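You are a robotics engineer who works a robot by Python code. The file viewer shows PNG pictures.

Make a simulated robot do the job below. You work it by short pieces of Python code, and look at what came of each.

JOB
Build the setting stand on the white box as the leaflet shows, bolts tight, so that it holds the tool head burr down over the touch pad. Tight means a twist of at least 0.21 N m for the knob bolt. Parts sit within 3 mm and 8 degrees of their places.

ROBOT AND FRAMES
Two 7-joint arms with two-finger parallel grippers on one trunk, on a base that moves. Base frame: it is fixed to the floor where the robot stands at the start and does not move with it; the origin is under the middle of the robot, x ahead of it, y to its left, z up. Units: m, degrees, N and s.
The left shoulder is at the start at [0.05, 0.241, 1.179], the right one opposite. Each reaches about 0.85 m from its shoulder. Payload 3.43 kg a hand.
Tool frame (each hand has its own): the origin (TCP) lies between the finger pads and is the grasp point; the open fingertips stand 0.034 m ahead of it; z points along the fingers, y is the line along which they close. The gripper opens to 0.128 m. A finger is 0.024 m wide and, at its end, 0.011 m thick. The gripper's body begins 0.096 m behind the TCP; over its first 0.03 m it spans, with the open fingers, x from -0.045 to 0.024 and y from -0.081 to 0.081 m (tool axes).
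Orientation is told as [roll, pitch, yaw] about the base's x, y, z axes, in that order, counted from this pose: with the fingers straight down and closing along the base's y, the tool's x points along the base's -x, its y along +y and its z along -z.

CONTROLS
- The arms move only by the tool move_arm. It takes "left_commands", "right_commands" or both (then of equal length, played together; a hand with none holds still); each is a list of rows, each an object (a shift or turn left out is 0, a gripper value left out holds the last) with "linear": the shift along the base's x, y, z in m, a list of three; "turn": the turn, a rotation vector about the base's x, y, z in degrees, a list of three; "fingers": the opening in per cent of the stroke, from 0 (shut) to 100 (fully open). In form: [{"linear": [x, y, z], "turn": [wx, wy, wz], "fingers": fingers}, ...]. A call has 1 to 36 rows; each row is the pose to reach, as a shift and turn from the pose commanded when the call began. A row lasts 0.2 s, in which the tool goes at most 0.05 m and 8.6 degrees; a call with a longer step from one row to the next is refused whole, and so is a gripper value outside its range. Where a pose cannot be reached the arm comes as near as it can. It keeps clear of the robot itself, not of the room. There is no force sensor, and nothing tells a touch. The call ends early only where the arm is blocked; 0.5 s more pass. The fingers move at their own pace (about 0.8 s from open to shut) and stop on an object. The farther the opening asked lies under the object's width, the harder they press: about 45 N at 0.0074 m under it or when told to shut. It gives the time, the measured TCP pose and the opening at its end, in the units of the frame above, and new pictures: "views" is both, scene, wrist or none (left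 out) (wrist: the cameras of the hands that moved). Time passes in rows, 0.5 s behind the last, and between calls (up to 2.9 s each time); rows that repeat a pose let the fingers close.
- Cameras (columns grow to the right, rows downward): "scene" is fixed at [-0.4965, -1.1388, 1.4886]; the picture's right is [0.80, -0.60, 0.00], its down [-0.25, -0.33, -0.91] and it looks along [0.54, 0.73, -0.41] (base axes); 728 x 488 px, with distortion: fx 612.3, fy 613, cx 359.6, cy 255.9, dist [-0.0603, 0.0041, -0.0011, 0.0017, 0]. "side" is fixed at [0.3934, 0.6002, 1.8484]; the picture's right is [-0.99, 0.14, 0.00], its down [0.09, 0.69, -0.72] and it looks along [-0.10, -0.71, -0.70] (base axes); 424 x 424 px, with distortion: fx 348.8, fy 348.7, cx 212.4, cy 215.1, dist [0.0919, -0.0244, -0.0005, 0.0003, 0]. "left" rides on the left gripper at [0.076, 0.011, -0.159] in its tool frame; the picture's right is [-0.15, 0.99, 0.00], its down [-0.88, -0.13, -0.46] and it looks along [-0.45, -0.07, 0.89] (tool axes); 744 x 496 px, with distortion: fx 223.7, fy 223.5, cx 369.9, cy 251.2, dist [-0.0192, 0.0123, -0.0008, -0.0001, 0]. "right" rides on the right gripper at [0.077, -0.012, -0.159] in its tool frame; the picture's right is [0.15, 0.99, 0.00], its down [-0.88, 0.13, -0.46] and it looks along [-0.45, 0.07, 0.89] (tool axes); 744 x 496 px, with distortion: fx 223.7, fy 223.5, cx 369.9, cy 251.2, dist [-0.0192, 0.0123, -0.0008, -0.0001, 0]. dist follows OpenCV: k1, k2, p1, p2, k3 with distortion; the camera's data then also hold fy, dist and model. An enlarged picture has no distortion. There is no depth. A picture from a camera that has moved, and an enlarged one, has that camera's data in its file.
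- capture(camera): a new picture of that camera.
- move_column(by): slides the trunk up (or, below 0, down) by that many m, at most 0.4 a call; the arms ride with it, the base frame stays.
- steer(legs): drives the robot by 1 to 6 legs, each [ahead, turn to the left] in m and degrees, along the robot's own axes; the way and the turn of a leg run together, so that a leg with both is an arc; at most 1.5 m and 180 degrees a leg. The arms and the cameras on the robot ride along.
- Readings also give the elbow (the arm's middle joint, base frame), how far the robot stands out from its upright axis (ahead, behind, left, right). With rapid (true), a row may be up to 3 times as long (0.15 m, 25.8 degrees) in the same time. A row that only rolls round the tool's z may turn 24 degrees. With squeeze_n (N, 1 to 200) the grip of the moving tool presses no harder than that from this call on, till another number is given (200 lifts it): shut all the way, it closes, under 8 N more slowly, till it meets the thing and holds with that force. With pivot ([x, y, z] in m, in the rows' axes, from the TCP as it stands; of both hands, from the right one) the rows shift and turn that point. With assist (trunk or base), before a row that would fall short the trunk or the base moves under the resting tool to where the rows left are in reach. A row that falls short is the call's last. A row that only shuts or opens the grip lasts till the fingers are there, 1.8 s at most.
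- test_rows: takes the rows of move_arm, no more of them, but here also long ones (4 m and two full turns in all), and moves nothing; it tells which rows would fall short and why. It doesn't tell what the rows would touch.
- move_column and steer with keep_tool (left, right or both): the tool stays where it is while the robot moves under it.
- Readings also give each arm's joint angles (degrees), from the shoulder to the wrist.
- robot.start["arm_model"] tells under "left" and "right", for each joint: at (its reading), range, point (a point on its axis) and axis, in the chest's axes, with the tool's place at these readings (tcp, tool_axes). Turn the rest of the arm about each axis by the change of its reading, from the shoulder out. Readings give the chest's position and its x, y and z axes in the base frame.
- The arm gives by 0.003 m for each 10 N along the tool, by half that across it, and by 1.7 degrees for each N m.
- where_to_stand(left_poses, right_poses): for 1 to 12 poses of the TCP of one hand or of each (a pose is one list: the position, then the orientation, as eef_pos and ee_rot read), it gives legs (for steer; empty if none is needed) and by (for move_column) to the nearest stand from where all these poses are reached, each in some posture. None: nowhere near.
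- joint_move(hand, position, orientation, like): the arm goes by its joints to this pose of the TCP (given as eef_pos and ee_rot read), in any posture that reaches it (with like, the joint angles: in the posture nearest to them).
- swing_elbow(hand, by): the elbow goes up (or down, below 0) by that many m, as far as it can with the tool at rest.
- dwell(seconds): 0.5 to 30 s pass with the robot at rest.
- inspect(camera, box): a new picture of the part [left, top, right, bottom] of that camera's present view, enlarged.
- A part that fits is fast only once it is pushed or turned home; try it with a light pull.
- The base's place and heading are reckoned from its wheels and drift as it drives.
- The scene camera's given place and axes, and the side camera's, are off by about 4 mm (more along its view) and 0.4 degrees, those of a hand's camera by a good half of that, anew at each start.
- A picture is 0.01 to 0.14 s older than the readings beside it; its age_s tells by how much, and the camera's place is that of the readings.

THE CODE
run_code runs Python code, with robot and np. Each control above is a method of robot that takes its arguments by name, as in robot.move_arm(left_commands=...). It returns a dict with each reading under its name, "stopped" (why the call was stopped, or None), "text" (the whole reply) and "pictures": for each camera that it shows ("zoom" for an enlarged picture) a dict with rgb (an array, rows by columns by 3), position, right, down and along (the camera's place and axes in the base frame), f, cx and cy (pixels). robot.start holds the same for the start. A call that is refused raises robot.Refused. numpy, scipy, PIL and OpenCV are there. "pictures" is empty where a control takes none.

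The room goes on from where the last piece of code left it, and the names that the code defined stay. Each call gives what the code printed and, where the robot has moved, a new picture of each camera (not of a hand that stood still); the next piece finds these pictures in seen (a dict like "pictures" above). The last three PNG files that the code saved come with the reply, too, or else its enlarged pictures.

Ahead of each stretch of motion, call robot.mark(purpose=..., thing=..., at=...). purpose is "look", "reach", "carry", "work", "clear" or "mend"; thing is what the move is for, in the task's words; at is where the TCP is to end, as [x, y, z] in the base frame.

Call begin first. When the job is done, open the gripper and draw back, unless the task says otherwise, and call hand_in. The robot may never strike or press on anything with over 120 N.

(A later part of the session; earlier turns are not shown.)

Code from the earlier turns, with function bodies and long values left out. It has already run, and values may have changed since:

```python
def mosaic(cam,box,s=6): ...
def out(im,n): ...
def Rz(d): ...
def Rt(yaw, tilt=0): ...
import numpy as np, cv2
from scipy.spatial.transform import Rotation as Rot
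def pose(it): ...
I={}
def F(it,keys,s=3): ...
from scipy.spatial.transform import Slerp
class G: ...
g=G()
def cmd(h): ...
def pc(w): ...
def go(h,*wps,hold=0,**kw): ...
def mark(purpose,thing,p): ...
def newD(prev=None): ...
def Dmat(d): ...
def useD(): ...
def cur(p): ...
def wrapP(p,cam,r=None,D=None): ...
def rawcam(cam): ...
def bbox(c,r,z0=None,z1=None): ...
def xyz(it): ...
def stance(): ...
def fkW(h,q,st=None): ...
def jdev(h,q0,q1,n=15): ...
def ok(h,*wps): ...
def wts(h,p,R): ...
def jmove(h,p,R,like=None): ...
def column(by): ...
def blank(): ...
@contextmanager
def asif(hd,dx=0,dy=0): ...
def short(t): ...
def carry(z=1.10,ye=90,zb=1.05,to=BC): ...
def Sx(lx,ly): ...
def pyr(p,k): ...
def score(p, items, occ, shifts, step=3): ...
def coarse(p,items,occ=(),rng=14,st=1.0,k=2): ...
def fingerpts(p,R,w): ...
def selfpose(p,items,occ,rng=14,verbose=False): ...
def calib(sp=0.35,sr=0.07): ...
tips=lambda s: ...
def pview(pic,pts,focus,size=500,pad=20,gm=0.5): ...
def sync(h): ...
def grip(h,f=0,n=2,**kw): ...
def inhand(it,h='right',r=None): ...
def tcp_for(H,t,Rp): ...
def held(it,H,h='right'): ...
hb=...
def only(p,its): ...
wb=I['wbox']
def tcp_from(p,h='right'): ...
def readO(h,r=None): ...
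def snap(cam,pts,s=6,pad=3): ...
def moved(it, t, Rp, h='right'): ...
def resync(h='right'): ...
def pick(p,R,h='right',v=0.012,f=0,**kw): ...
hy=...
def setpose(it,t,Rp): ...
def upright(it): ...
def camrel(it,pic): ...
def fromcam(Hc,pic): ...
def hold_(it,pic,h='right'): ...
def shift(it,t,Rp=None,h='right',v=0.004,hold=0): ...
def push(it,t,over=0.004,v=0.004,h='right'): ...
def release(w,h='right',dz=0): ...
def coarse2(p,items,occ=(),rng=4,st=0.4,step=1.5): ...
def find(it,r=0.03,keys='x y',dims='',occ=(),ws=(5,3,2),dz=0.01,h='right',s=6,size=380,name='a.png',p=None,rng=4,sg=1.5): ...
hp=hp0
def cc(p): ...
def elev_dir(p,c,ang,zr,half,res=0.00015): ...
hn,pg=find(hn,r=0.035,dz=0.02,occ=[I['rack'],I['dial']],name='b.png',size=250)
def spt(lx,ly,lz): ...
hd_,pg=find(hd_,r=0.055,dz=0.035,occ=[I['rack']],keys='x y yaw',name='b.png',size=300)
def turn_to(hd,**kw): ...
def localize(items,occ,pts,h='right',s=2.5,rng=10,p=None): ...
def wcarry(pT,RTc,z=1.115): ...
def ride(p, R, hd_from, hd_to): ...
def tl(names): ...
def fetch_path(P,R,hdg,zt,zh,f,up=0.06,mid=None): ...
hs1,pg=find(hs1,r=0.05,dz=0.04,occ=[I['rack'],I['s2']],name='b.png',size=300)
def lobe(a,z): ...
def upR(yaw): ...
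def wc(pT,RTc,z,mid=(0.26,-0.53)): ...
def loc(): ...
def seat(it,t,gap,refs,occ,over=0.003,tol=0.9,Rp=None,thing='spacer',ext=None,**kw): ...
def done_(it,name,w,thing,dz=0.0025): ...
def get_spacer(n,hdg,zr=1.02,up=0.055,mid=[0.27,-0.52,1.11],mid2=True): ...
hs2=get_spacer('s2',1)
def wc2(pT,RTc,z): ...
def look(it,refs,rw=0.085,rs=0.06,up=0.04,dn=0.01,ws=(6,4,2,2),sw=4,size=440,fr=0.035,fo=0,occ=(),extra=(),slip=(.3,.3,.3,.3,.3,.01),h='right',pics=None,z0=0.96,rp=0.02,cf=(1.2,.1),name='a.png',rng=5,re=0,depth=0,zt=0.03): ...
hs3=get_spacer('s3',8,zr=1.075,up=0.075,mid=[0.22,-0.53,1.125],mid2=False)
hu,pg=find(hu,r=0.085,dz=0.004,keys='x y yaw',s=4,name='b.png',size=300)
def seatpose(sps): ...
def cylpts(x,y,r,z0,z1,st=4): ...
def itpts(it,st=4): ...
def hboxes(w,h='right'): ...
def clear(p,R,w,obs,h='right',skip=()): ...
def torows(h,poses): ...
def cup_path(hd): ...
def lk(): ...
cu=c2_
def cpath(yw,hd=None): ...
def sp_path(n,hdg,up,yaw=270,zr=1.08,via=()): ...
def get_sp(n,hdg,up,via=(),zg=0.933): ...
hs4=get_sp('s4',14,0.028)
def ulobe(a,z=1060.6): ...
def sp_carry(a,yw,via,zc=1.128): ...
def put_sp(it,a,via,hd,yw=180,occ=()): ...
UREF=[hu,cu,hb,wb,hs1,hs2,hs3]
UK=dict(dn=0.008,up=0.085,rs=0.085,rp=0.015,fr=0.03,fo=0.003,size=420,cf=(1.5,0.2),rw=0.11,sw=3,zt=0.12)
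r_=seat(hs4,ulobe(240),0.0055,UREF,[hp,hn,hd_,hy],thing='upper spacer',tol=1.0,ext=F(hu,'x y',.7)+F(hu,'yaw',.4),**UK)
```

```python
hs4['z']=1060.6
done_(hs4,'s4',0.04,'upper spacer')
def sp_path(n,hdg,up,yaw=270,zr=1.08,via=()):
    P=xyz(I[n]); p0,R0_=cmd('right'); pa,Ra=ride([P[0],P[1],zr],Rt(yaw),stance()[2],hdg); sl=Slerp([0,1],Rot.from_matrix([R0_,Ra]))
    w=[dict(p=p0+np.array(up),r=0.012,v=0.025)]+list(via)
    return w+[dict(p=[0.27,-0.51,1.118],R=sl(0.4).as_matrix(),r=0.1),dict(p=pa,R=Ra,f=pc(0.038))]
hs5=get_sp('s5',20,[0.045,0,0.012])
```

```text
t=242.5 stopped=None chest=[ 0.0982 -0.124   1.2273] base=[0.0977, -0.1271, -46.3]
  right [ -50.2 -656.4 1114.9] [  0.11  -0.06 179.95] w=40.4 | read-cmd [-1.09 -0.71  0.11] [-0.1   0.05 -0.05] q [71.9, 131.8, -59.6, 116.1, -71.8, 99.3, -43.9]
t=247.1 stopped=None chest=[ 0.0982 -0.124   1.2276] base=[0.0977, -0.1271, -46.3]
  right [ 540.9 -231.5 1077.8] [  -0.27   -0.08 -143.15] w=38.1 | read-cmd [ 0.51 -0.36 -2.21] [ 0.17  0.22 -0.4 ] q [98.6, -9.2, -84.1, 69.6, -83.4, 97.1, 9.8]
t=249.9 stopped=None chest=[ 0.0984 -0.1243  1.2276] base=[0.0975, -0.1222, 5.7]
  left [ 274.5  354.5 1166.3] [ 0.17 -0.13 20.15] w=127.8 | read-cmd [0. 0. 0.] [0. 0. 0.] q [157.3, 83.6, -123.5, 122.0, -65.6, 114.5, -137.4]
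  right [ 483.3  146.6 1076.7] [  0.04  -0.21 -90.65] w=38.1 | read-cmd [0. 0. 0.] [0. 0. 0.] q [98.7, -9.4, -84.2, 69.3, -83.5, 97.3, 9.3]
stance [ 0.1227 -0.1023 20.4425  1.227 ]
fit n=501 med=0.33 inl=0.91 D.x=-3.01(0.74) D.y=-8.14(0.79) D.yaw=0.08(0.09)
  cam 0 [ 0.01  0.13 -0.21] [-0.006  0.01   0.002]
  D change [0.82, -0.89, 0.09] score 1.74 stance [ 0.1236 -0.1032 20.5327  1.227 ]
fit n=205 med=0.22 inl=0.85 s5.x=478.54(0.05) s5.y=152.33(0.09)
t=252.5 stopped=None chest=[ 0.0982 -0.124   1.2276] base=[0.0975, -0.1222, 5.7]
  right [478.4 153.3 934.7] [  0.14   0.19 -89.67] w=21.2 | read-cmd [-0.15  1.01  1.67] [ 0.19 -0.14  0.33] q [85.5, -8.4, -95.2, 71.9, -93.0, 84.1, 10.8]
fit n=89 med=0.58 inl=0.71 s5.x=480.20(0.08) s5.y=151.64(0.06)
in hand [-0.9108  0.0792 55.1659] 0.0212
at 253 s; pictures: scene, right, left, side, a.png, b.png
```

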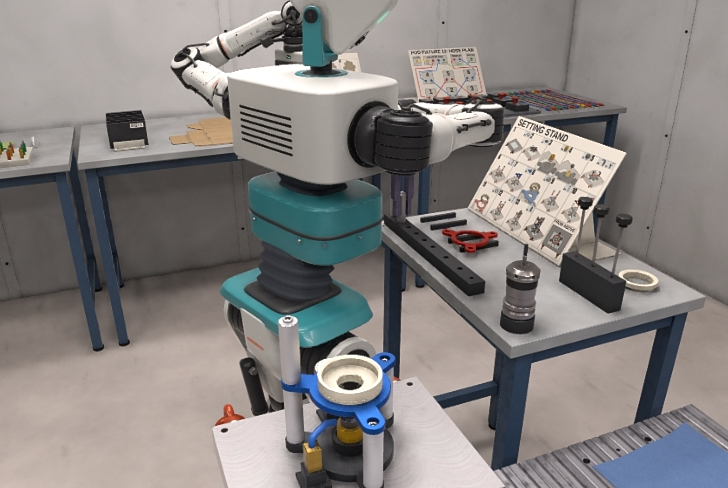

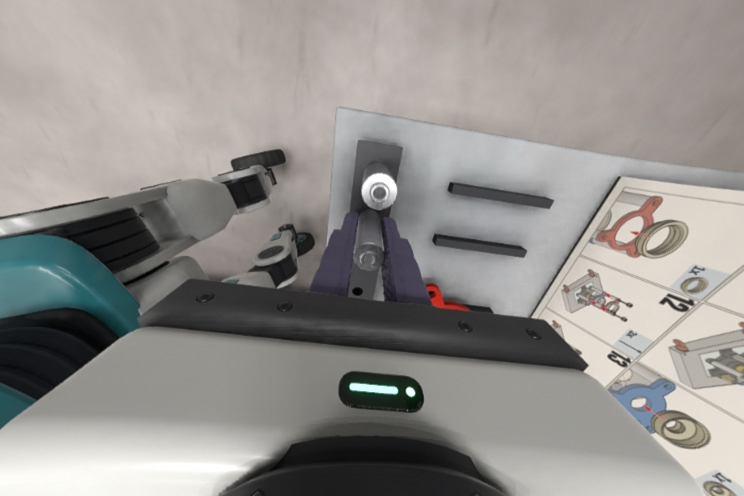

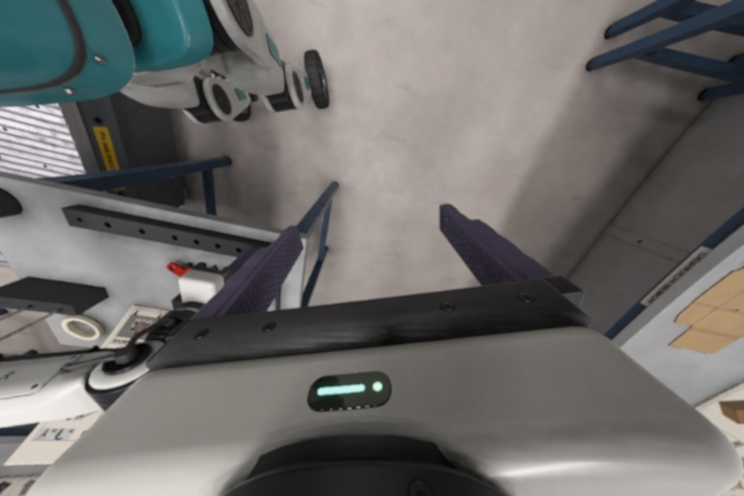

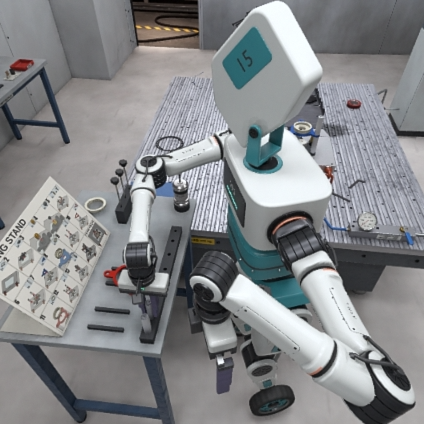

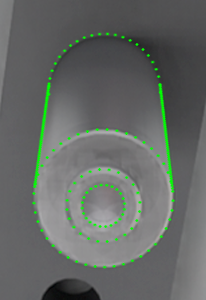

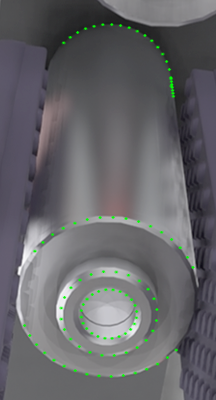

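```python
via=[(0.10,-0.755,0.04)]; res_={}
for hd in(-22,-24,-26,-28,-30):
    with asif(hd):
        w,pT=sp_carry(0,180,via); p0=cmd('right')[0]
        o,t,n=ok('right',dict(p=[p0[0],p0[1],1.105]),*w,dict(p=pT-[0,0,.014]),dict(p=pT+[0.045,0,.003]),dict(p=[.27,-.51,1.118])); print(hd,o,'' if o else short(t)[:200]); res_[hd]=o
if res_[-24] and res_[-26] and res_[-28]:
    UREF=[hu,cu,hb,wb,hs1,hs2,hs3,hs4]
    put_sp(hs5,0,via,-26.5)
```

```text
-22 True 
-24 True 
-26 True 
-28 True 
-30 True 
t=254.3 stopped=None chest=[ 0.0982 -0.124   1.2276] base=[0.0975, -0.1222, 5.7]
  right [ 478.6  152.5 1107.6] [  0.04  -0.11 -89.77] w=20.9 | read-cmd [0.06 0.2  2.57] [-0.11 -0.04  0.23] q [101.7, -9.6, -82.4, 67.6, -81.3, 99.6, 8.9]
t=257.1 stopped=None chest=[ 0.0982 -0.1242  1.2276] base=[0.0967, -0.1265, -40.2]
  left [ 552.7  116.5 1165.7] [  0.21  -0.24 -24.47] w=127.8 | read-cmd [0. 0. 0.] [0. 0. 0.] q [157.1, 83.6, -123.4, 122.0, -65.6, 114.4, -137.5]
  right [ 555.7 -179.5 1106.6] [   0.04   -0.08 -136.07] w=20.9 | read-cmd [0. 0. 0.] [0. 0. 0.] q [101.7, -9.7, -82.5, 67.4, -81.4, 99.5, 9.3]
stance [  0.1234  -0.1031 -26.423    1.227 ]
fit n=639 med=0.23 inl=0.96 D.x=-4.10(0.63) D.y=-6.96(0.83) D.yaw=-1.14(0.06)
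  cam 0 [-0.01  0.15 -0.31] [ 0.022 -0.01  -0.001]
  D change [-1.1, 1.19, -0.17] score 2.13 stance [  0.1224  -0.1019 -26.5921   1.227 ]
t=261.8 stopped=None chest=[ 0.0971 -0.1246  1.2248] base=[0.0967, -0.1265, -40.2]
  right [   6.5 -762.3 1128.8] [   0.01    0.24 -179.79] w=20.9 | read-cmd [-2.89 -1.65  3.37] [ 0.17 -0.08  0.21] q [69.4, 118.5, -55.9, 93.6, -78.9, 104.8, -47.4]
fit n=2712 med=0.34 inl=0.85 cam.tx=2.16(0.20) cam.ty=2.06(0.17) cam.tz=-0.13(0.16) cam.ax=0.09(0.04) cam.ay=-0.12(0.05) cam.az=-0.08(0.03) slip.x=0.03(0.14) slip.y=0.05(0.12) slip.z=-0.01(0.28) slip.rx=0.19(0.17) slip.ry=-0.07(0.12) slip.yaw=-0.00(0.01) slip.d=-2.05(0.35) blue.x=8.68(0.05) blue.y=-692.81(0.06) blue.yaw=-89.98(0.05)
  part [   8.12 -763.96 1073.69] rx ry yaw [  0.5  -0.2 -90. ] inhand [-0.2 -0.1 53.2]
target [   8.6983 -760.8148 1060.6   ]
at 262 s; pictures: scene, right, left, side, a.png
```

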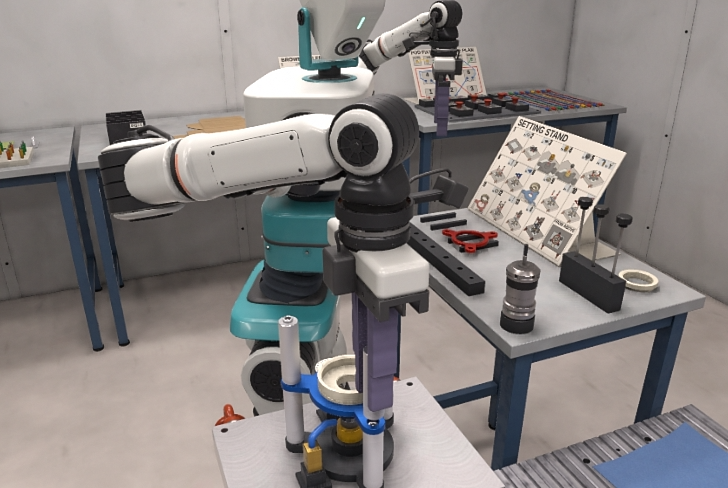

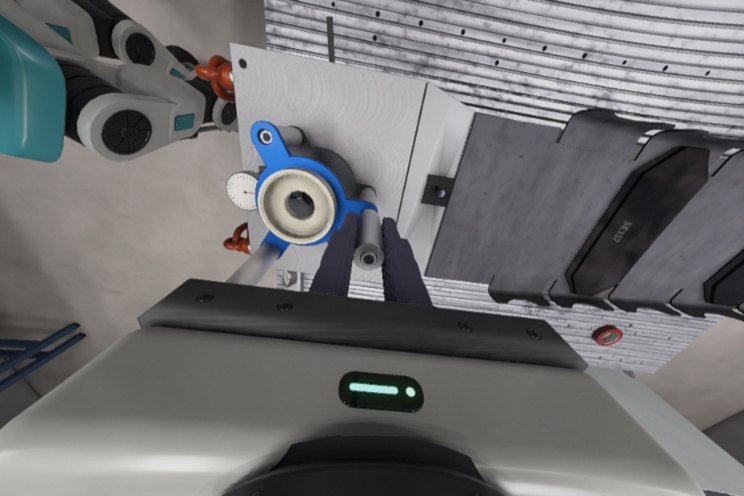

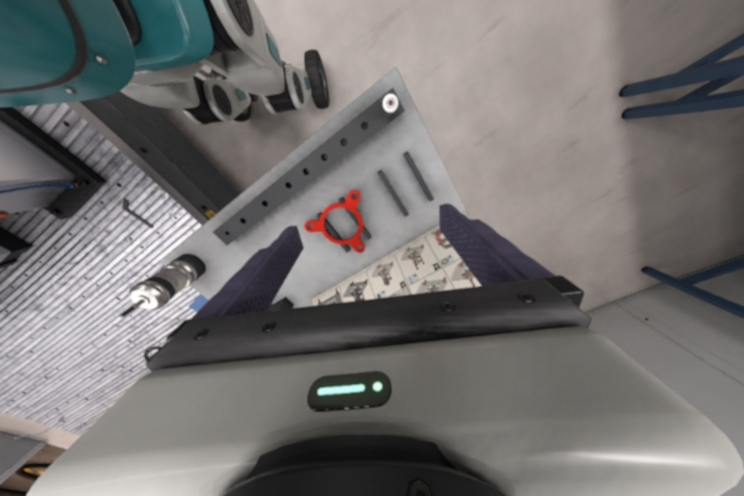

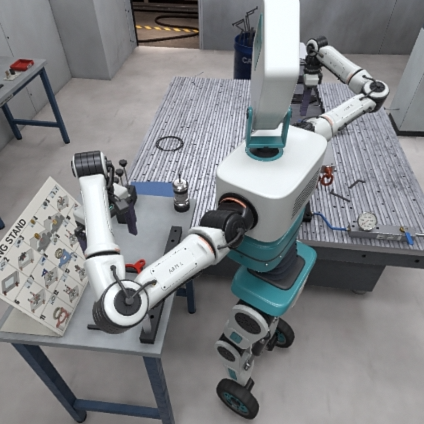

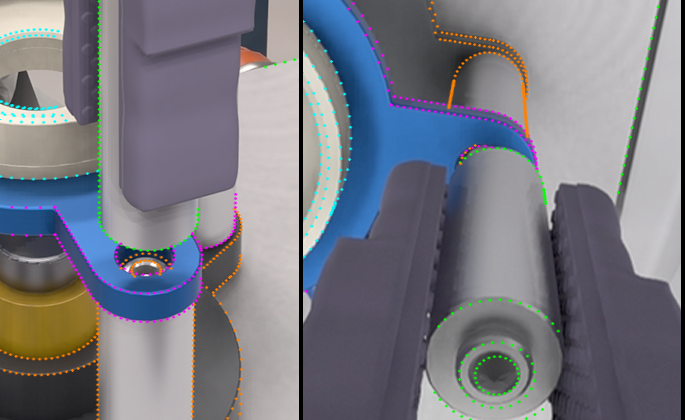

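```python
r_=seat(hs5,ulobe(0),0.0055,UREF,[hp,hn,hd_,hy],thing='upper spacer',tol=1.0,ext=F(hu,'x y',.7)+F(hu,'yaw',.4),**UK); print(r_)
```

```text
t=262.7 stopped=None chest=[ 0.0991 -0.1246  1.2286] base=[0.0967, -0.1265, -40.2]
  right [  10.1 -758.2 1120.7] [  0.51   0.04 179.71] w=20.9 | read-cmd [-0.13 -1.11  2.89] [ 0.18 -0.08 -0.29] q [66.7, 120.7, -57.2, 96.0, -77.2, 100.4, -46.4]
fit n=2610 med=0.33 inl=0.85 cam.tx=2.69(0.19) cam.ty=0.44(0.17) cam.tz=-0.20(0.13) cam.ax=-0.01(0.04) cam.ay=-0.13(0.04) cam.az=-0.16(0.03) slip.x=-0.02(0.09) slip.y=0.06(0.12) slip.z=0.07(0.16) slip.rx=-0.06(0.16) slip.ry=-0.06(0.11) slip.yaw=-0.00(0.01)
  part [   9.1  -760.54 1065.4 ] rx ry yaw [ -0.03  -0.04 -90.54] inhand [-0.2 -0.2 53.2]
err [0.4007 0.2787]
t=263.5 stopped=None chest=[ 0.098  -0.1238  1.2299] base=[0.0967, -0.1265, -40.2]
  right [   7.3 -758.1 1116. ] [  0.61   0.04 179.71] w=20.9 | read-cmd [-2.54 -0.69  5.98] [ 0.08 -0.08 -0.29] q [66.9, 121.0, -58.4, 96.4, -77.3, 99.5, -46.6]
fit n=2589 med=0.33 inl=0.85 cam.tx=3.16(0.20) cam.ty=1.14(0.16) cam.tz=1.01(0.14) cam.ax=0.09(0.04) cam.ay=-0.13(0.04) cam.az=-0.16(0.03) slip.x=0.01(0.09) slip.y=-0.06(0.12) slip.z=-0.02(0.19) slip.rx=-0.01(0.17) slip.ry=0.03(0.11) slip.yaw=0.00(0.10) blue.x=8.68(0.05) blue.y=-692.80(0.06) blue.yaw=-89.98(0.05)
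  part [   8.19 -760.01 1061.  ] rx ry yaw [ -0.12  -0.05 -90.53] inhand [-0.2 -0.1 53.2]
end err [-0.5067  0.8007  0.4007]
True
at 263 s; pictures: scene, right, side, a.png, b.png
```

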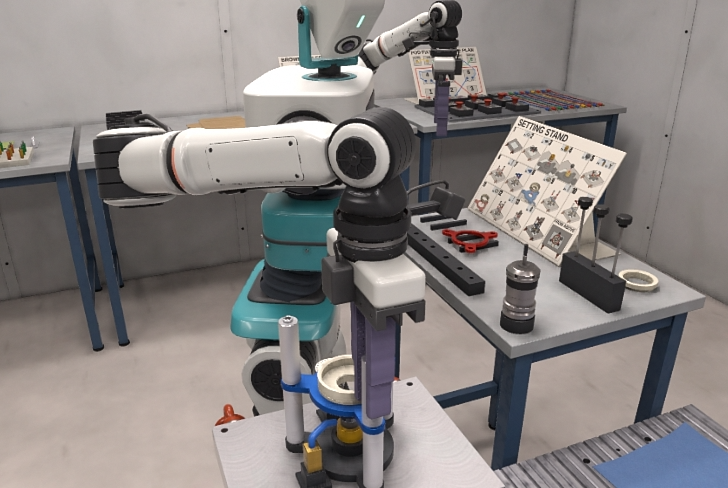

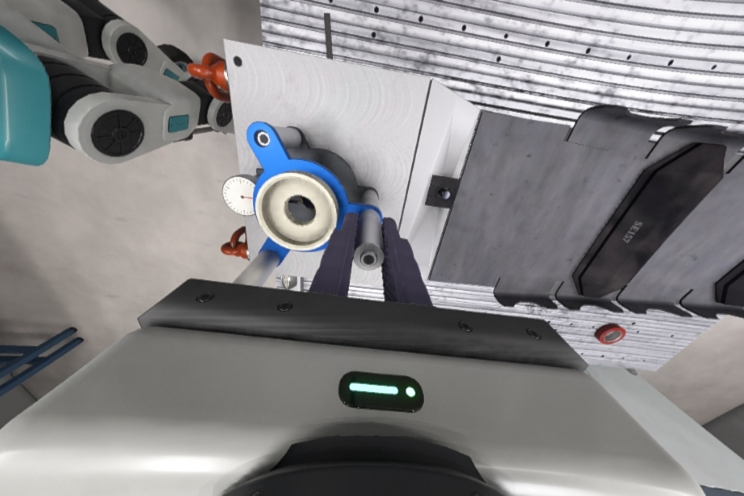

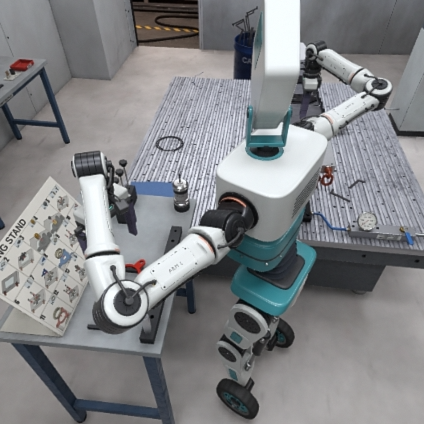

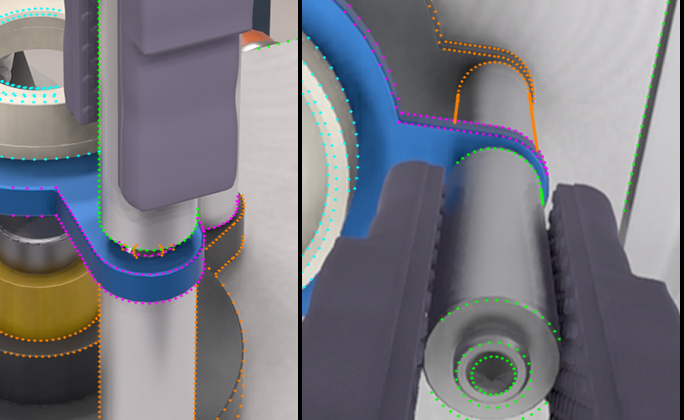

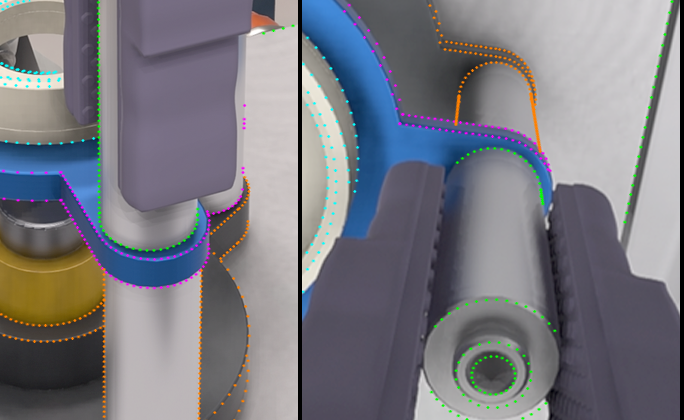

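```python
hs5['z']=1060.6
done_(hs5,'s5',0.038,'upper spacer',dz=0.004)
hs6=get_sp('s6',26,[0.045,0,0.008])
```

```text
t=264.5 stopped=None chest=[ 0.0963 -0.1241  1.2277] base=[0.0967, -0.1265, -40.2]
  right [   8.5 -758.7 1115.5] [  0.51   0.04 179.71] w=37.9 | read-cmd [-1.26 -1.31  1.48] [ 0.18 -0.08 -0.29] q [66.7, 120.8, -58.1, 96.3, -77.3, 99.6, -46.5]
t=269.3 stopped=None chest=[ 0.098  -0.1248  1.2254] base=[0.0967, -0.1265, -40.2]
  right [ 573.4 -207.  1083.4] [  -0.17    0.02 -142.89] w=37.9 | read-cmd [-2.66 -2.24  3.41] [ 0.15  0.08 -0.3 ] q [100.2, -9.3, -85.4, 63.3, -82.0, 97.1, 9.7]
t=272.2 stopped=None chest=[ 0.0983 -0.1247  1.2254] base=[0.0955, -0.128, 11.8]
  left [ 223.9  369.2 1165.2] [ 0.07 -0.03 26.51] w=127.8 | read-cmd [0. 0. 0.] [0. 0. 0.] q [157.6, 83.3, -123.6, 121.7, -65.3, 114.6, -137.5]
  right [ 482.9  189.  1082.6] [  0.14   0.09 -90.59] w=37.9 | read-cmd [0. 0. 0.] [0. 0. 0.] q [100.2, -9.2, -85.4, 63.6, -82.2, 96.9, 9.6]
stance [ 0.1225 -0.1025 26.6039  1.2248]
fit n=282 med=0.16 inl=0.98 D.x=-2.97(0.84) D.y=-9.14(0.91) D.yaw=0.20(0.11)
  cam 0 [ 0.    0.04 -0.07] [-0.001  0.004  0.   ]
  D change [1.13, -2.19, 0.14] score 1.86 stance [ 0.1236 -0.1046 26.7457  1.2248]
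fit n=203 med=0.27 inl=0.89 s6.x=478.75(0.05) s6.y=197.25(0.08)
t=275.0 stopped=None chest=[ 0.0981 -0.1246  1.2254] base=[0.0954, -0.128, 11.8]
  right [478.6 195.1 932.9] [  0.04  -0.11 -90.15] w=21.3 | read-cmd [-0.17 -2.12 -0.14] [-0.11 -0.04 -0.15] q [86.2, -9.0, -95.9, 65.0, -91.2, 83.6, 11.2]
fit n=88 med=0.59 inl=0.78 s6.x=479.14(0.07) s6.y=196.28(0.06)
in hand [-0.6374  0.0544 52.8362] 0.0213
at 275 s; pictures: scene, right, left, side, a.png, b.png
```

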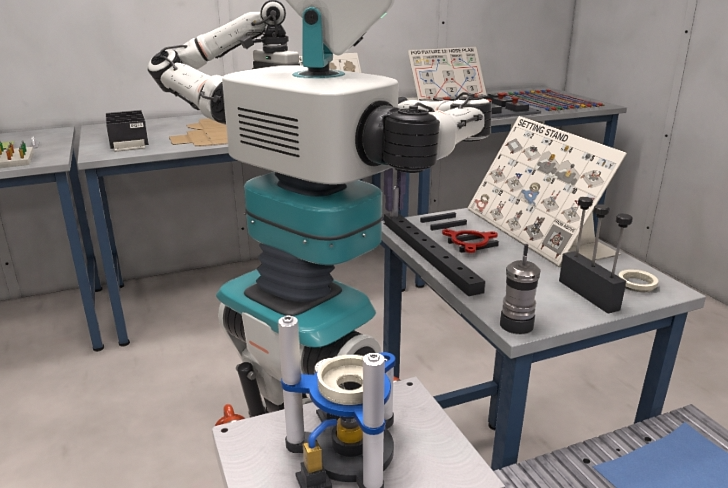

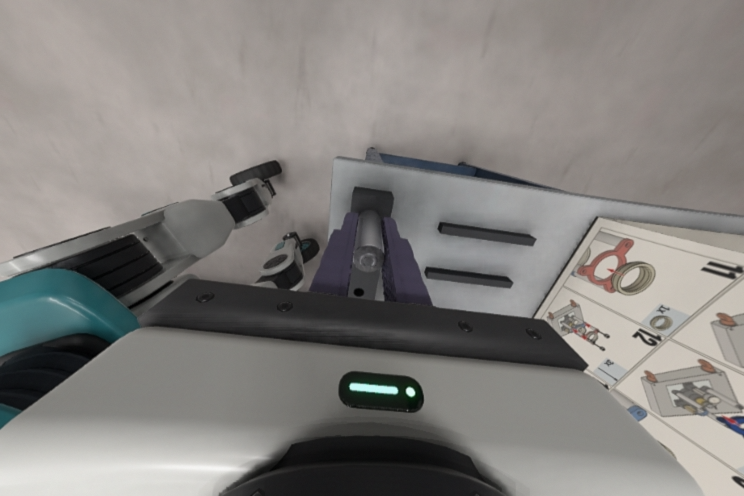

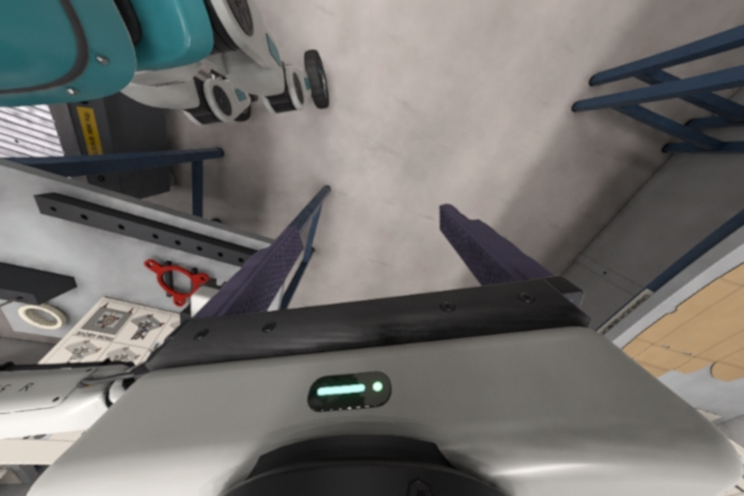

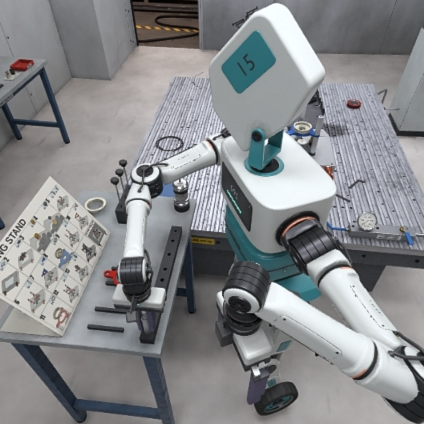

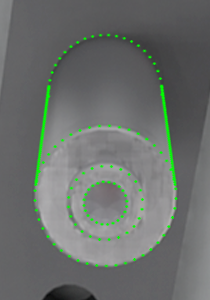

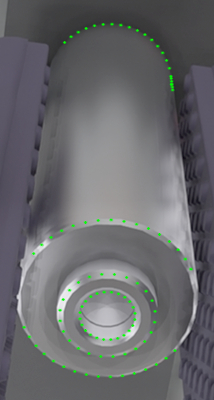

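```python
res_={}
for hd in(-20,-23,-26):
    with asif(hd):
        w,pT=sp_carry(120,180,[]); p0=cmd('right')[0]
        o,t,n=ok('right',dict(p=[p0[0],p0[1],1.105]),*w,dict(p=pT-[0,0,.014]),dict(p=pT+[0.045,0,.003]),dict(p=[.27,-.51,1.118])); print(hd,o,'' if o else short(t)[:200]); res_[hd]=o
if all(res_.values()):
    UREF=[hu,cu,hb,wb,hs1,hs2,hs3,hs4,hs5]
    put_sp(hs6,120,[],-24)
```

```text
-20 True 
-23 True 
-26 True 
t=276.8 stopped=None chest=[ 0.0982 -0.1246  1.2254] base=[0.0954, -0.128, 11.8]
  right [ 479.2  197.2 1104.7] [  0.04  -0.11 -90.05] w=21.3 | read-cmd [ 0.5  -0.   -0.34] [-0.11 -0.04 -0.05] q [102.5, -10.1, -84.3, 60.8, -80.8, 99.0, 9.1]
t=279.8 stopped=None chest=[ 0.0982 -0.1248  1.2254] base=[0.0972, -0.1242, -37.4]
  left [ 539.6  136.6 1165.2] [  0.2   -0.14 -21.25] w=127.8 | read-cmd [0. 0. 0.] [0. 0. 0.] q [157.4, 83.2, -123.5, 121.7, -65.4, 114.5, -137.5]
  right [ 583.7 -175.5 1104.1] [   0.04    0.02 -139.25] w=21.3 | read-cmd [0. 0. 0.] [0. 0. 0.] q [102.4, -10.2, -84.4, 60.7, -80.8, 98.9, 9.1]
stance [  0.1236  -0.1047 -23.5859   1.2248]
fit n=710 med=0.30 inl=0.95 D.x=-3.67(0.63) D.y=-6.07(0.82) D.yaw=-1.16(0.06)
  cam 0 [-0.03 -0.28  0.51] [0.023 0.009 0.011]
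  D change [-0.7, 3.08, -0.23] score 1.92 stance [  0.1229  -0.1016 -23.8129   1.2248]
t=284.6 stopped=None chest=[ 0.0983 -0.1244  1.2236] base=[0.0972, -0.1242, -37.4]
  right [  67.8 -659.1 1123.4] [  0.01  -0.06 179.89] w=21.3 | read-cmd [-0.51 -0.42  0.22] [ 0.03 -0.08 -0.11] q [77.3, 125.9, -56.8, 118.7, -71.9, 106.1, -26.0]
fit n=2370 med=0.42 inl=0.82 cam.tx=2.27(0.31) cam.ty=0.13(0.35) cam.tz=1.30(0.24) cam.ax=-0.07(0.07) cam.ay=-0.05(0.06) cam.az=-0.17(0.05) slip.x=0.19(0.13) slip.y=0.05(0.12) slip.z=-0.09(0.28) slip.rx=-0.20(0.17) slip.ry=0.05(0.12) slip.yaw=-0.00(0.01) slip.d=-1.11(0.39) blue.x=8.67(0.05) blue.y=-692.69(0.07) blue.yaw=-89.97(0.05)
  part [  66.96 -661.75 1071.32] rx ry yaw [  0.02  -0.01 -90.02] inhand [-0.1  0.  51.9]
target [  67.5399 -658.6616 1060.6   ]
at 285 s; pictures: scene, right, left, side, a.png
```

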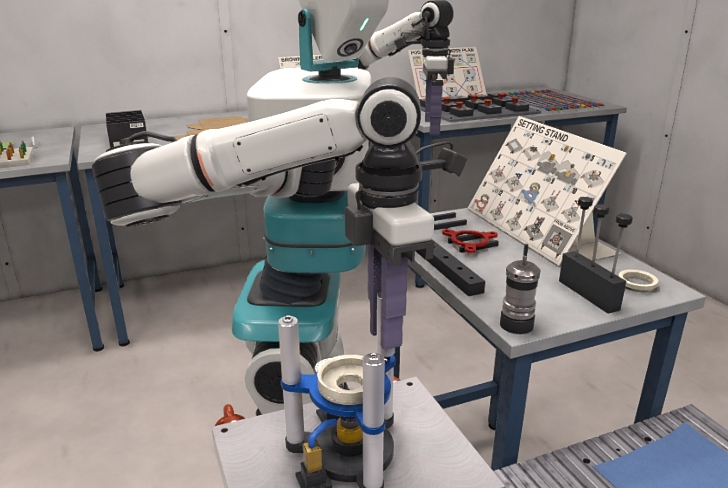

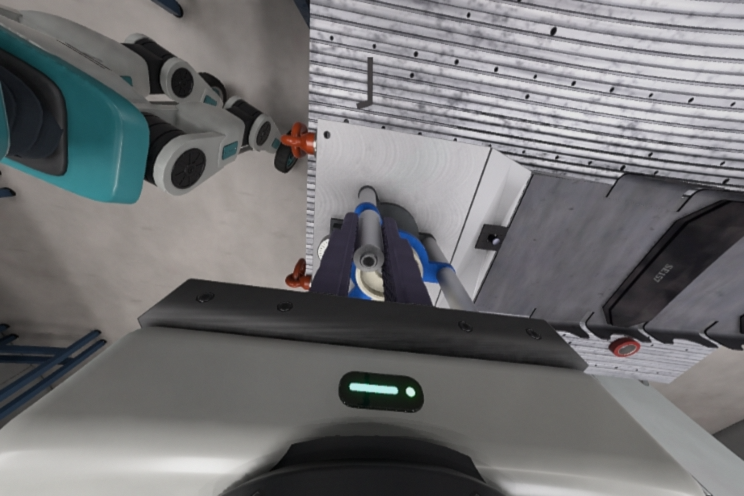

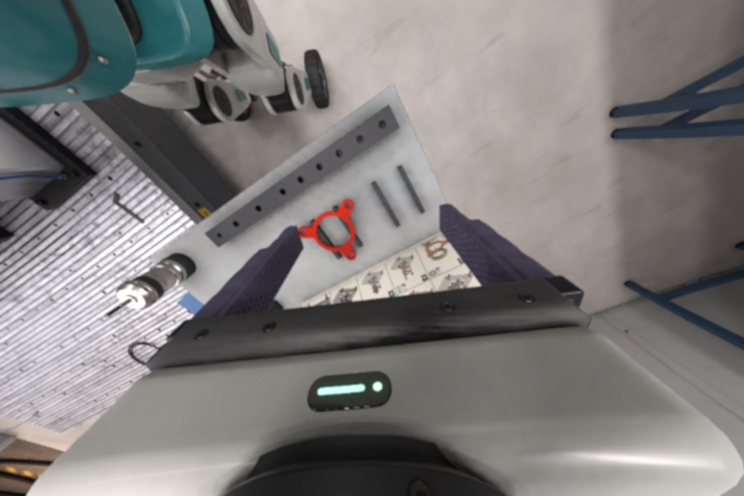

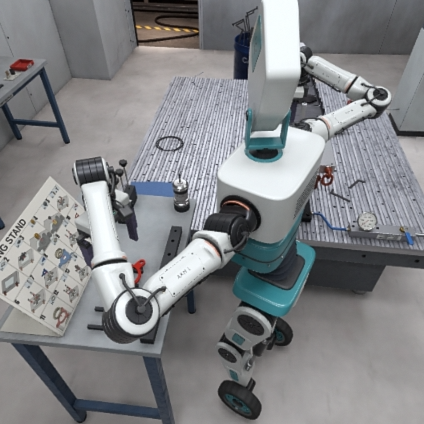

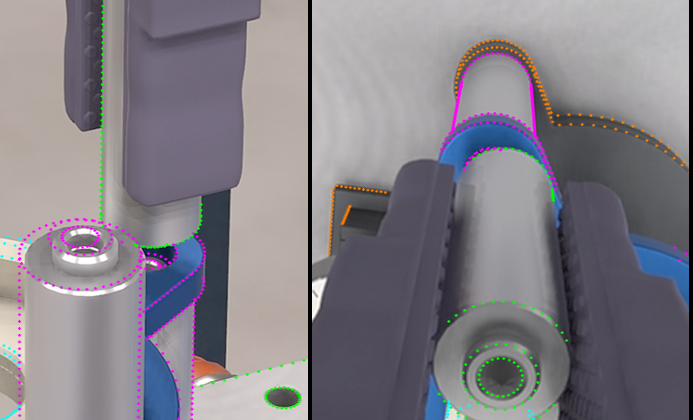

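```python
r_=seat(hs6,ulobe(120),0.0055,UREF,[hp,hn,hd_,hy],thing='upper spacer',tol=1.0,ext=F(hu,'x y',.7)+F(hu,'yaw',.4)+F(hs4,'x y',.7)+F(hs5,'x y',.7),**UK); print(r_)
```

```text
t=285.3 stopped=None chest=[ 0.0977 -0.1238  1.2241] base=[0.0971, -0.1242, -37.4]
  right [  68. -656. 1118.] [  0.01  -0.06 179.89] w=21.3 | read-cmd [-0.93 -0.4   0.04] [ 0.05 -0.09 -0.11] q [72.7, 128.2, -55.9, 119.8, -70.3, 102.0, -26.7]
fit n=2349 med=0.45 inl=0.82 cam.tx=2.90(0.29) cam.ty=0.87(0.33) cam.tz=-0.39(0.20) cam.ax=0.05(0.07) cam.ay=-0.11(0.06) cam.az=-0.12(0.05) slip.x=0.09(0.11) slip.y=0.04(0.12) slip.z=0.02(0.19) slip.rx=-0.07(0.15) slip.ry=0.04(0.11) slip.yaw=-0.00(0.01)
  part [  67.75 -658.68 1065.64] rx ry yaw [  0.02   0.08 -89.99] inhand [-0.   0.  51.9]
err [ 0.2134 -0.0184]
t=286.1 stopped=None chest=[ 0.0971 -0.1241  1.2235] base=[0.0971, -0.1242, -37.4]
  right [  67.1 -656.2 1112.3] [  0.01  -0.06 179.79] w=21.3 | read-cmd [-1.59 -0.63  2.38] [ 0.05 -0.09 -0.21] q [70.3, 129.6, -56.5, 120.3, -69.9, 98.9, -27.6]
fit n=2403 med=0.40 inl=0.83 cam.tx=2.30(0.32) cam.ty=1.53(0.35) cam.tz=0.85(0.22) cam.ax=-0.02(0.07) cam.ay=-0.18(0.06) cam.az=-0.17(0.05) slip.x=0.03(0.12) slip.y=-0.02(0.12) slip.z=0.19(0.24) slip.rx=-0.00(0.16) slip.ry=0.04(0.13) slip.yaw=0.00(0.10) blue.x=8.75(0.05) blue.y=-692.55(0.07) blue.yaw=-90.04(0.05) s4.x=-50.13(0.05) s4.y=-658.34(0.12) s5.x=8.87(0.05) s5.y=-760.93(0.09)
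  part [  67.54 -658.63 1060.74] rx ry yaw [ -0.17   0.03 -90.04] inhand [-0.   0.1 51.7]
end err [-0.0047  0.0288  0.1373]
True
at 286 s; pictures: scene, right, side, a.png, b.png
```

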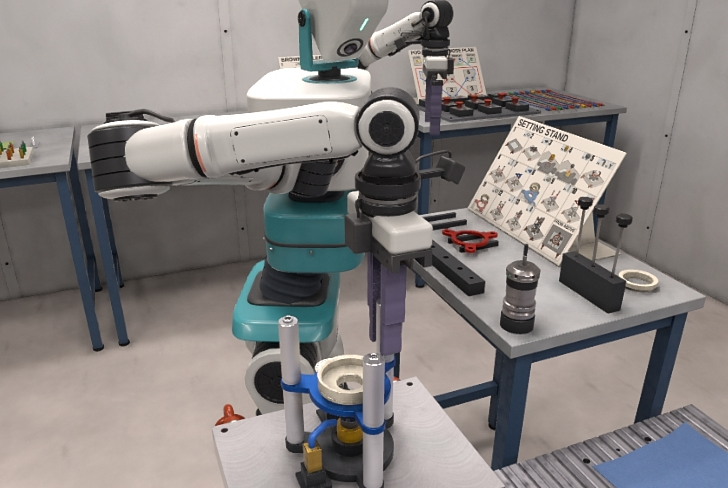

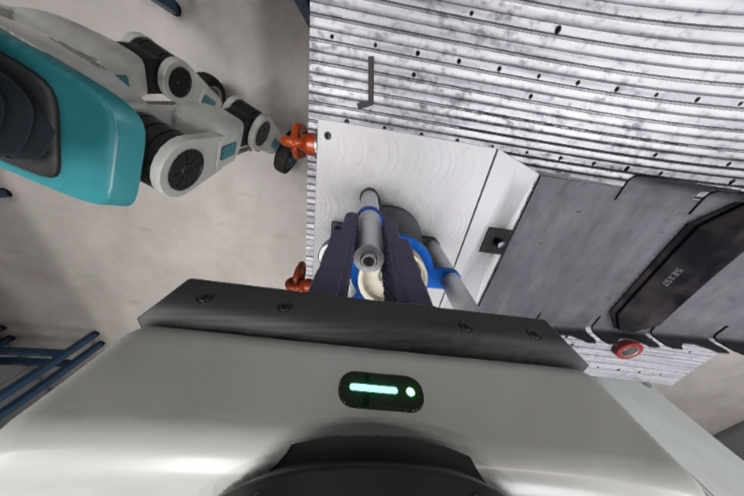

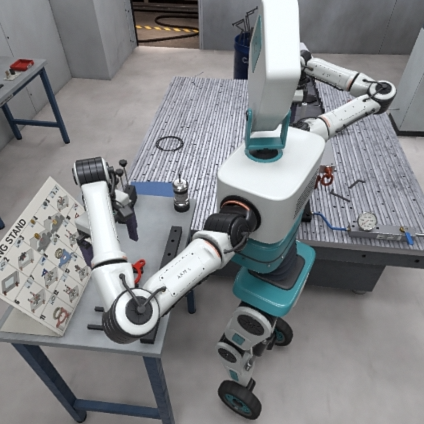

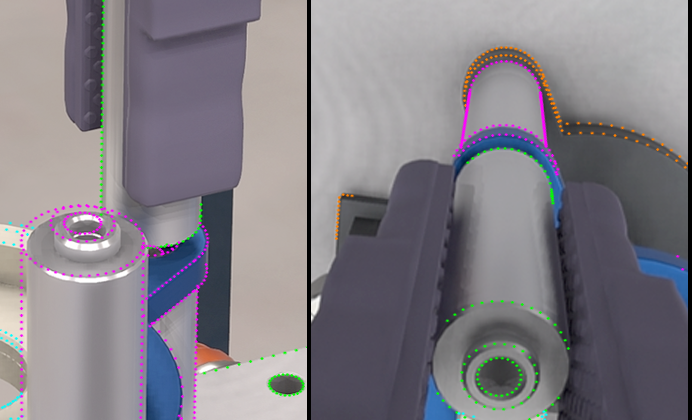

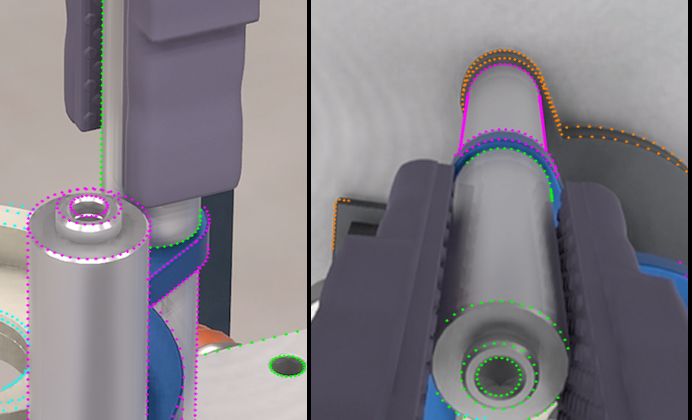

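```python
hs6['z']=1060.6
done_(hs6,'s6',0.038,'upper spacer',dz=0.003)
Pr=xyz(I['red'])+[0.003,0,0]
def red_path(hdg):
    p0,R0_=cmd('right'); pa,Ra=ride([Pr[0],Pr[1],1.08],Rt(180),stance()[2],hdg); sl=Slerp([0,1],Rot.from_matrix([R0_,Ra]))
    return [dict(p=p0+[0.045,0,0.008],r=0.012,v=0.025),dict(p=[0.28,-0.52,1.115],R=sl(0.4).as_matrix(),r=0.1),dict(p=pa,R=Ra,f=pc(0.110))]
for hd in(-5,0,5,10,15):
    o,t,n=ok('right',*red_path(hd)); print(hd,o,n,'' if o else short(t)[:200])
    with asif(hd):
        p0=cmd('right')[0]; pm,_=ride([0.28,-0.52,1.115],Rt(0),hd,-23.8)
        o,t,n=ok('right',dict(p=pm),dict(p=[Pr[0],Pr[1],1.08],R=Rt(180)),dict(p=[Pr[0],Pr[1],0.894]),dict(p=[Pr[0],Pr[1],1.10]))
        print('   pick',o,'' if o else short(t)[:200])
for hd in(-35,-40,-45,-50,-55,-60,-65,-70):
    with asif(hd):
        pm,_=ride([0.28,-0.52,1.115],Rt(0),hd,-23.8); pa,Ra=ride([Pr[0],Pr[1],1.10],Rt(180),hd,8)
        o,t,n=ok('right',dict(p=pm),dict(p=pa,R=Ra,r=0.001),dict(p=[pa[0],pa[1],1.195],r=0.01),dict(p=[0.009,-0.696,1.195],R=Rt(90),r=0.001),dict(p=[0.009,-0.696,1.165],r=0.001),dict(p=[0.009,-0.696,1.195]))
        print(hd,'place',o,pa.round(3),'' if o else short(t)[:200])
```

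```text
t=287.0 stopped=None chest=[ 0.097  -0.1245  1.2234] base=[0.0972, -0.1242, -37.4]
  right [  67.3 -655.9 1112.2] [ -0.09  -0.06 179.89] w=38.2 | read-cmd [-1.44 -0.39 -0.72] [ 0.15 -0.09 -0.11] q [70.3, 129.7, -56.4, 120.5, -69.9, 98.9, -27.5]
-5 False 19 row 19 (row 19: the arm would meet the robot's body; short by 0.011 m and 0.0 degrees; no clear posture reaches the last pose from here; it does with the base 0.1 m ahead and 0.0 to the left; it does 
   pick False row 18, 19, 20, 21, 22, 23, 24, 25, 26 (row 18: the arm would meet the robot's body; short by 0.011 m and 0.0 degrees; no clear posture reaches the last pose from here; it does with the base 0.1 m ahe
0 True 19 
   pick True 
5 True 18 
   pick True 
10 True 17 
   pick True 
15 True 16 
   pick True 
-35 place False [ 0.549 -0.353  1.1  ] row 29, 30, 31, 32, 33, 34 (row 29: joint 1, 6 at its end; short by 0.04 m and 3.0 degrees
-40 place False [ 0.526 -0.39   1.1  ] row 29, 30, 31, 32, 33 (row 29: joint 1, 6 at its end; short by 0.021 m and 1.0 degrees
-45 place False [ 0.499 -0.424  1.1  ] row 30, 31, 32 (row 30: joint 1, 6 at its end; short by 0.011 m and 1.0 degrees
-50 place True [ 0.469 -0.456  1.1  ] 
-55 place True [ 0.437 -0.485  1.1  ] 
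-60 place True [ 0.403 -0.511  1.1  ] 
-65 place True [ 0.366 -0.533  1.1  ] 
-70 place True [ 0.327 -0.553  1.1  ]
at 287 s; pictures: scene, right, side
```

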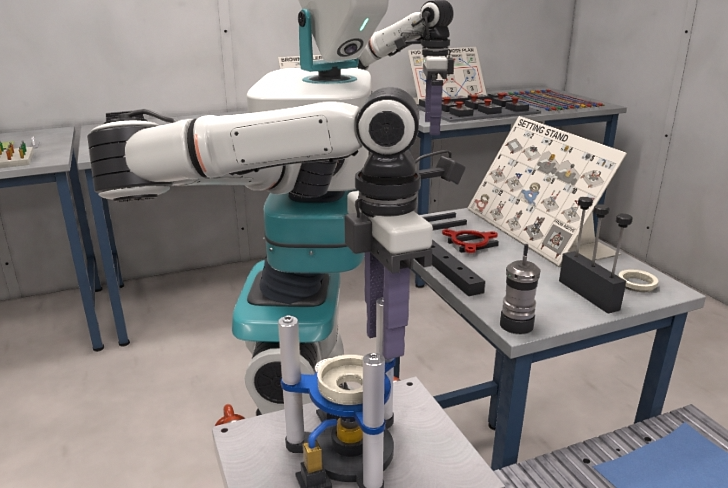

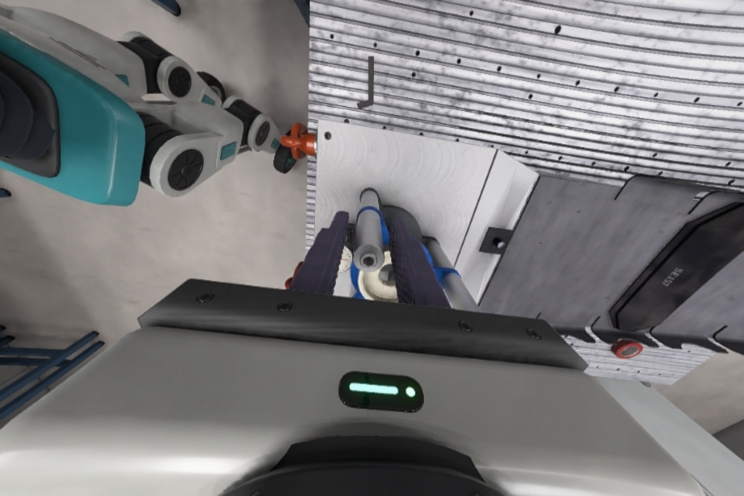

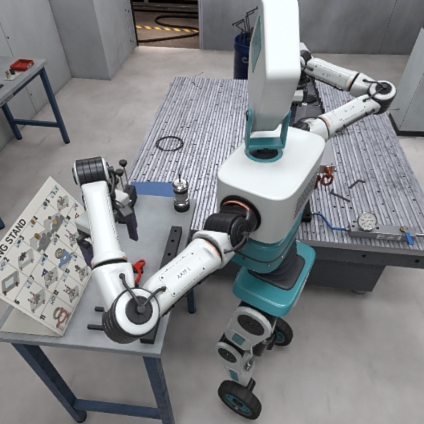

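```python
mark('reach','red ring plate',[Pr[0],Pr[1],0.894])
go('right',*red_path(4)); turn_to(4); loc()
hr,p1=find(I['red'],r=0.085,dz=0.004,keys='x y yaw',dims='R ri lh lw',size=560,s=4); print(hr,cmd('right')[0])
```

```text
t=291.3 stopped=None chest=[ 0.097  -0.1246  1.2238] base=[0.0971, -0.1242, -37.4]
  right [ 599.2 -234.8 1080.8] [  0.29  -0.06 152.39] w=110.4 | read-cmd [-1.03 -2.11  0.84] [-0.23  0.19  0.2 ] q [98.5, -5.4, -84.3, 60.2, -85.0, 98.8, 70.2]
t=293.4 stopped=None chest=[ 0.0971 -0.1243  1.2238] base=[0.0969, -0.1261, -9.4]
  left [ 389.6  300.5 1164.9] [ 0.08 -0.14  5.09] w=127.8 | read-cmd [0. 0. 0.] [0. 0. 0.] q [157.7, 83.1, -123.7, 121.6, -65.2, 114.4, -137.5]
  right [ 605.9    3.6 1081.2] [  0.01   0.14 179.69] w=110.4 | read-cmd [0. 0. 0.] [0. 0. 0.] q [98.4, -5.0, -84.1, 60.9, -85.2, 98.4, 71.0]
stance [ 0.1217 -0.1014  4.8311  1.2232]
fit n=793 med=0.26 inl=0.90 D.x=-3.56(0.62) D.y=-5.42(0.84) D.yaw=-0.77(0.06)
  cam 0 [-0.03 -0.32  0.61] [ 0.039 -0.019 -0.004]
  D change [0.11, 0.65, -0.25] score 1.96 stance [ 0.1218 -0.1008  4.5826  1.2232]
fit n=556 med=0.26 inl=0.94 red.x=602.77(0.06) red.y=5.35(0.06) red.yaw=-0.04(0.06) red.R=46.69(0.10) red.ri=37.72(0.08) red.lh=6.63(0.09) red.lw=12.81(0.06)
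{'k': 'red', 'x': 602.7716736555535, 'y': 5.345563597381714, 'z': 863.9, 'yaw': -0.040816852824496576, 'R': 46.685652420002, 'ri': 37.717024809872754, 'L': 68, 'lw': 12.808706715263181, 'lh': 6.634050249936436, 't': 8} [0.6054 0.0073 1.081 ]
at 293 s; pictures: scene, right, left, side, a.png
```

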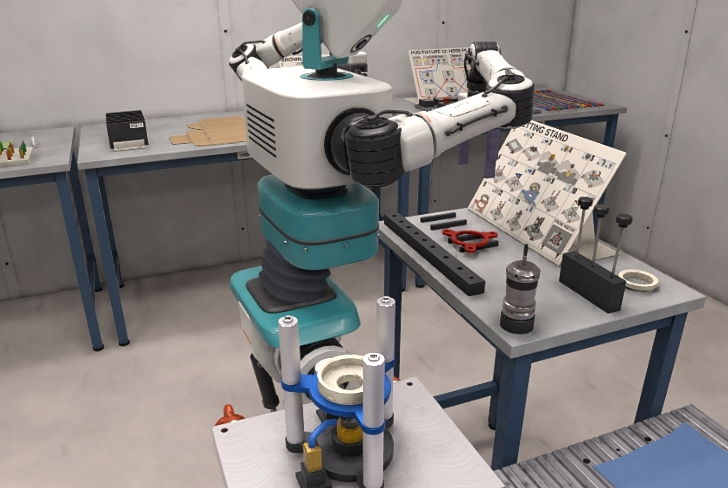

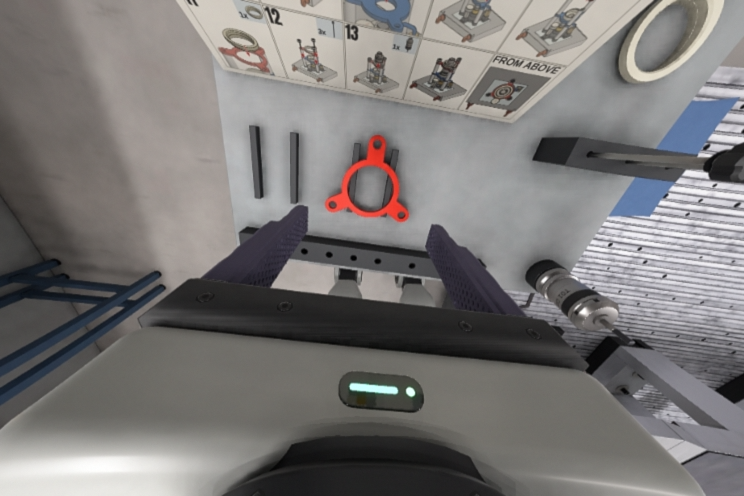

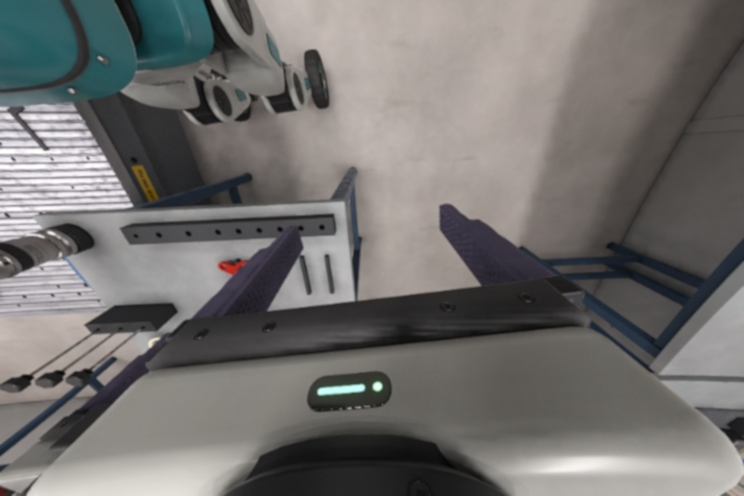

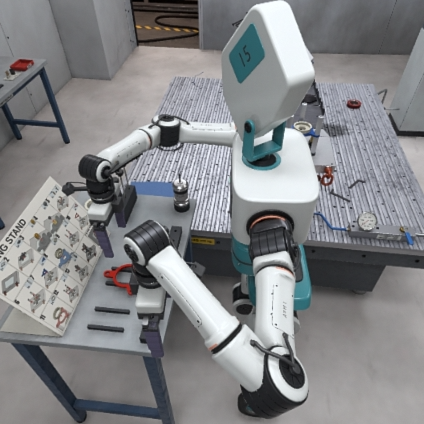

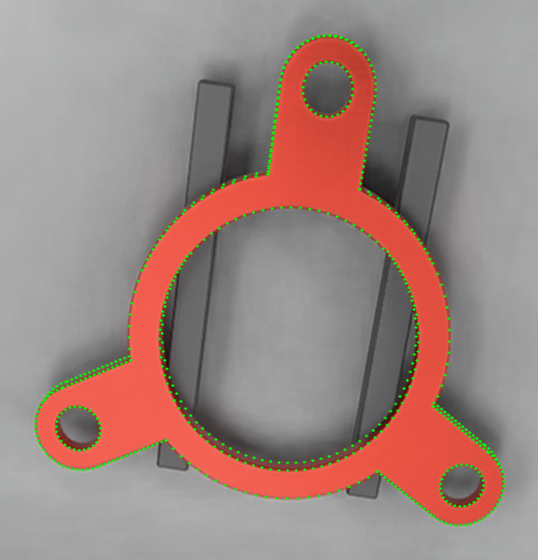

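```python
a=mosaic('right',[200,0,400,105],5); b=mosaic('right',[380,0,570,125],5)
out(np.asarray(a['rgb']).astype(np.uint8),'a.png'); out(np.asarray(b['rgb']).astype(np.uint8),'b.png')
c=mosaic('scene',[465,115,630,275],6); out(np.asarray(c['rgb']).astype(np.uint8),'c.png')
```

```text
at 293 s; pictures: a.png, b.png, c.png
```

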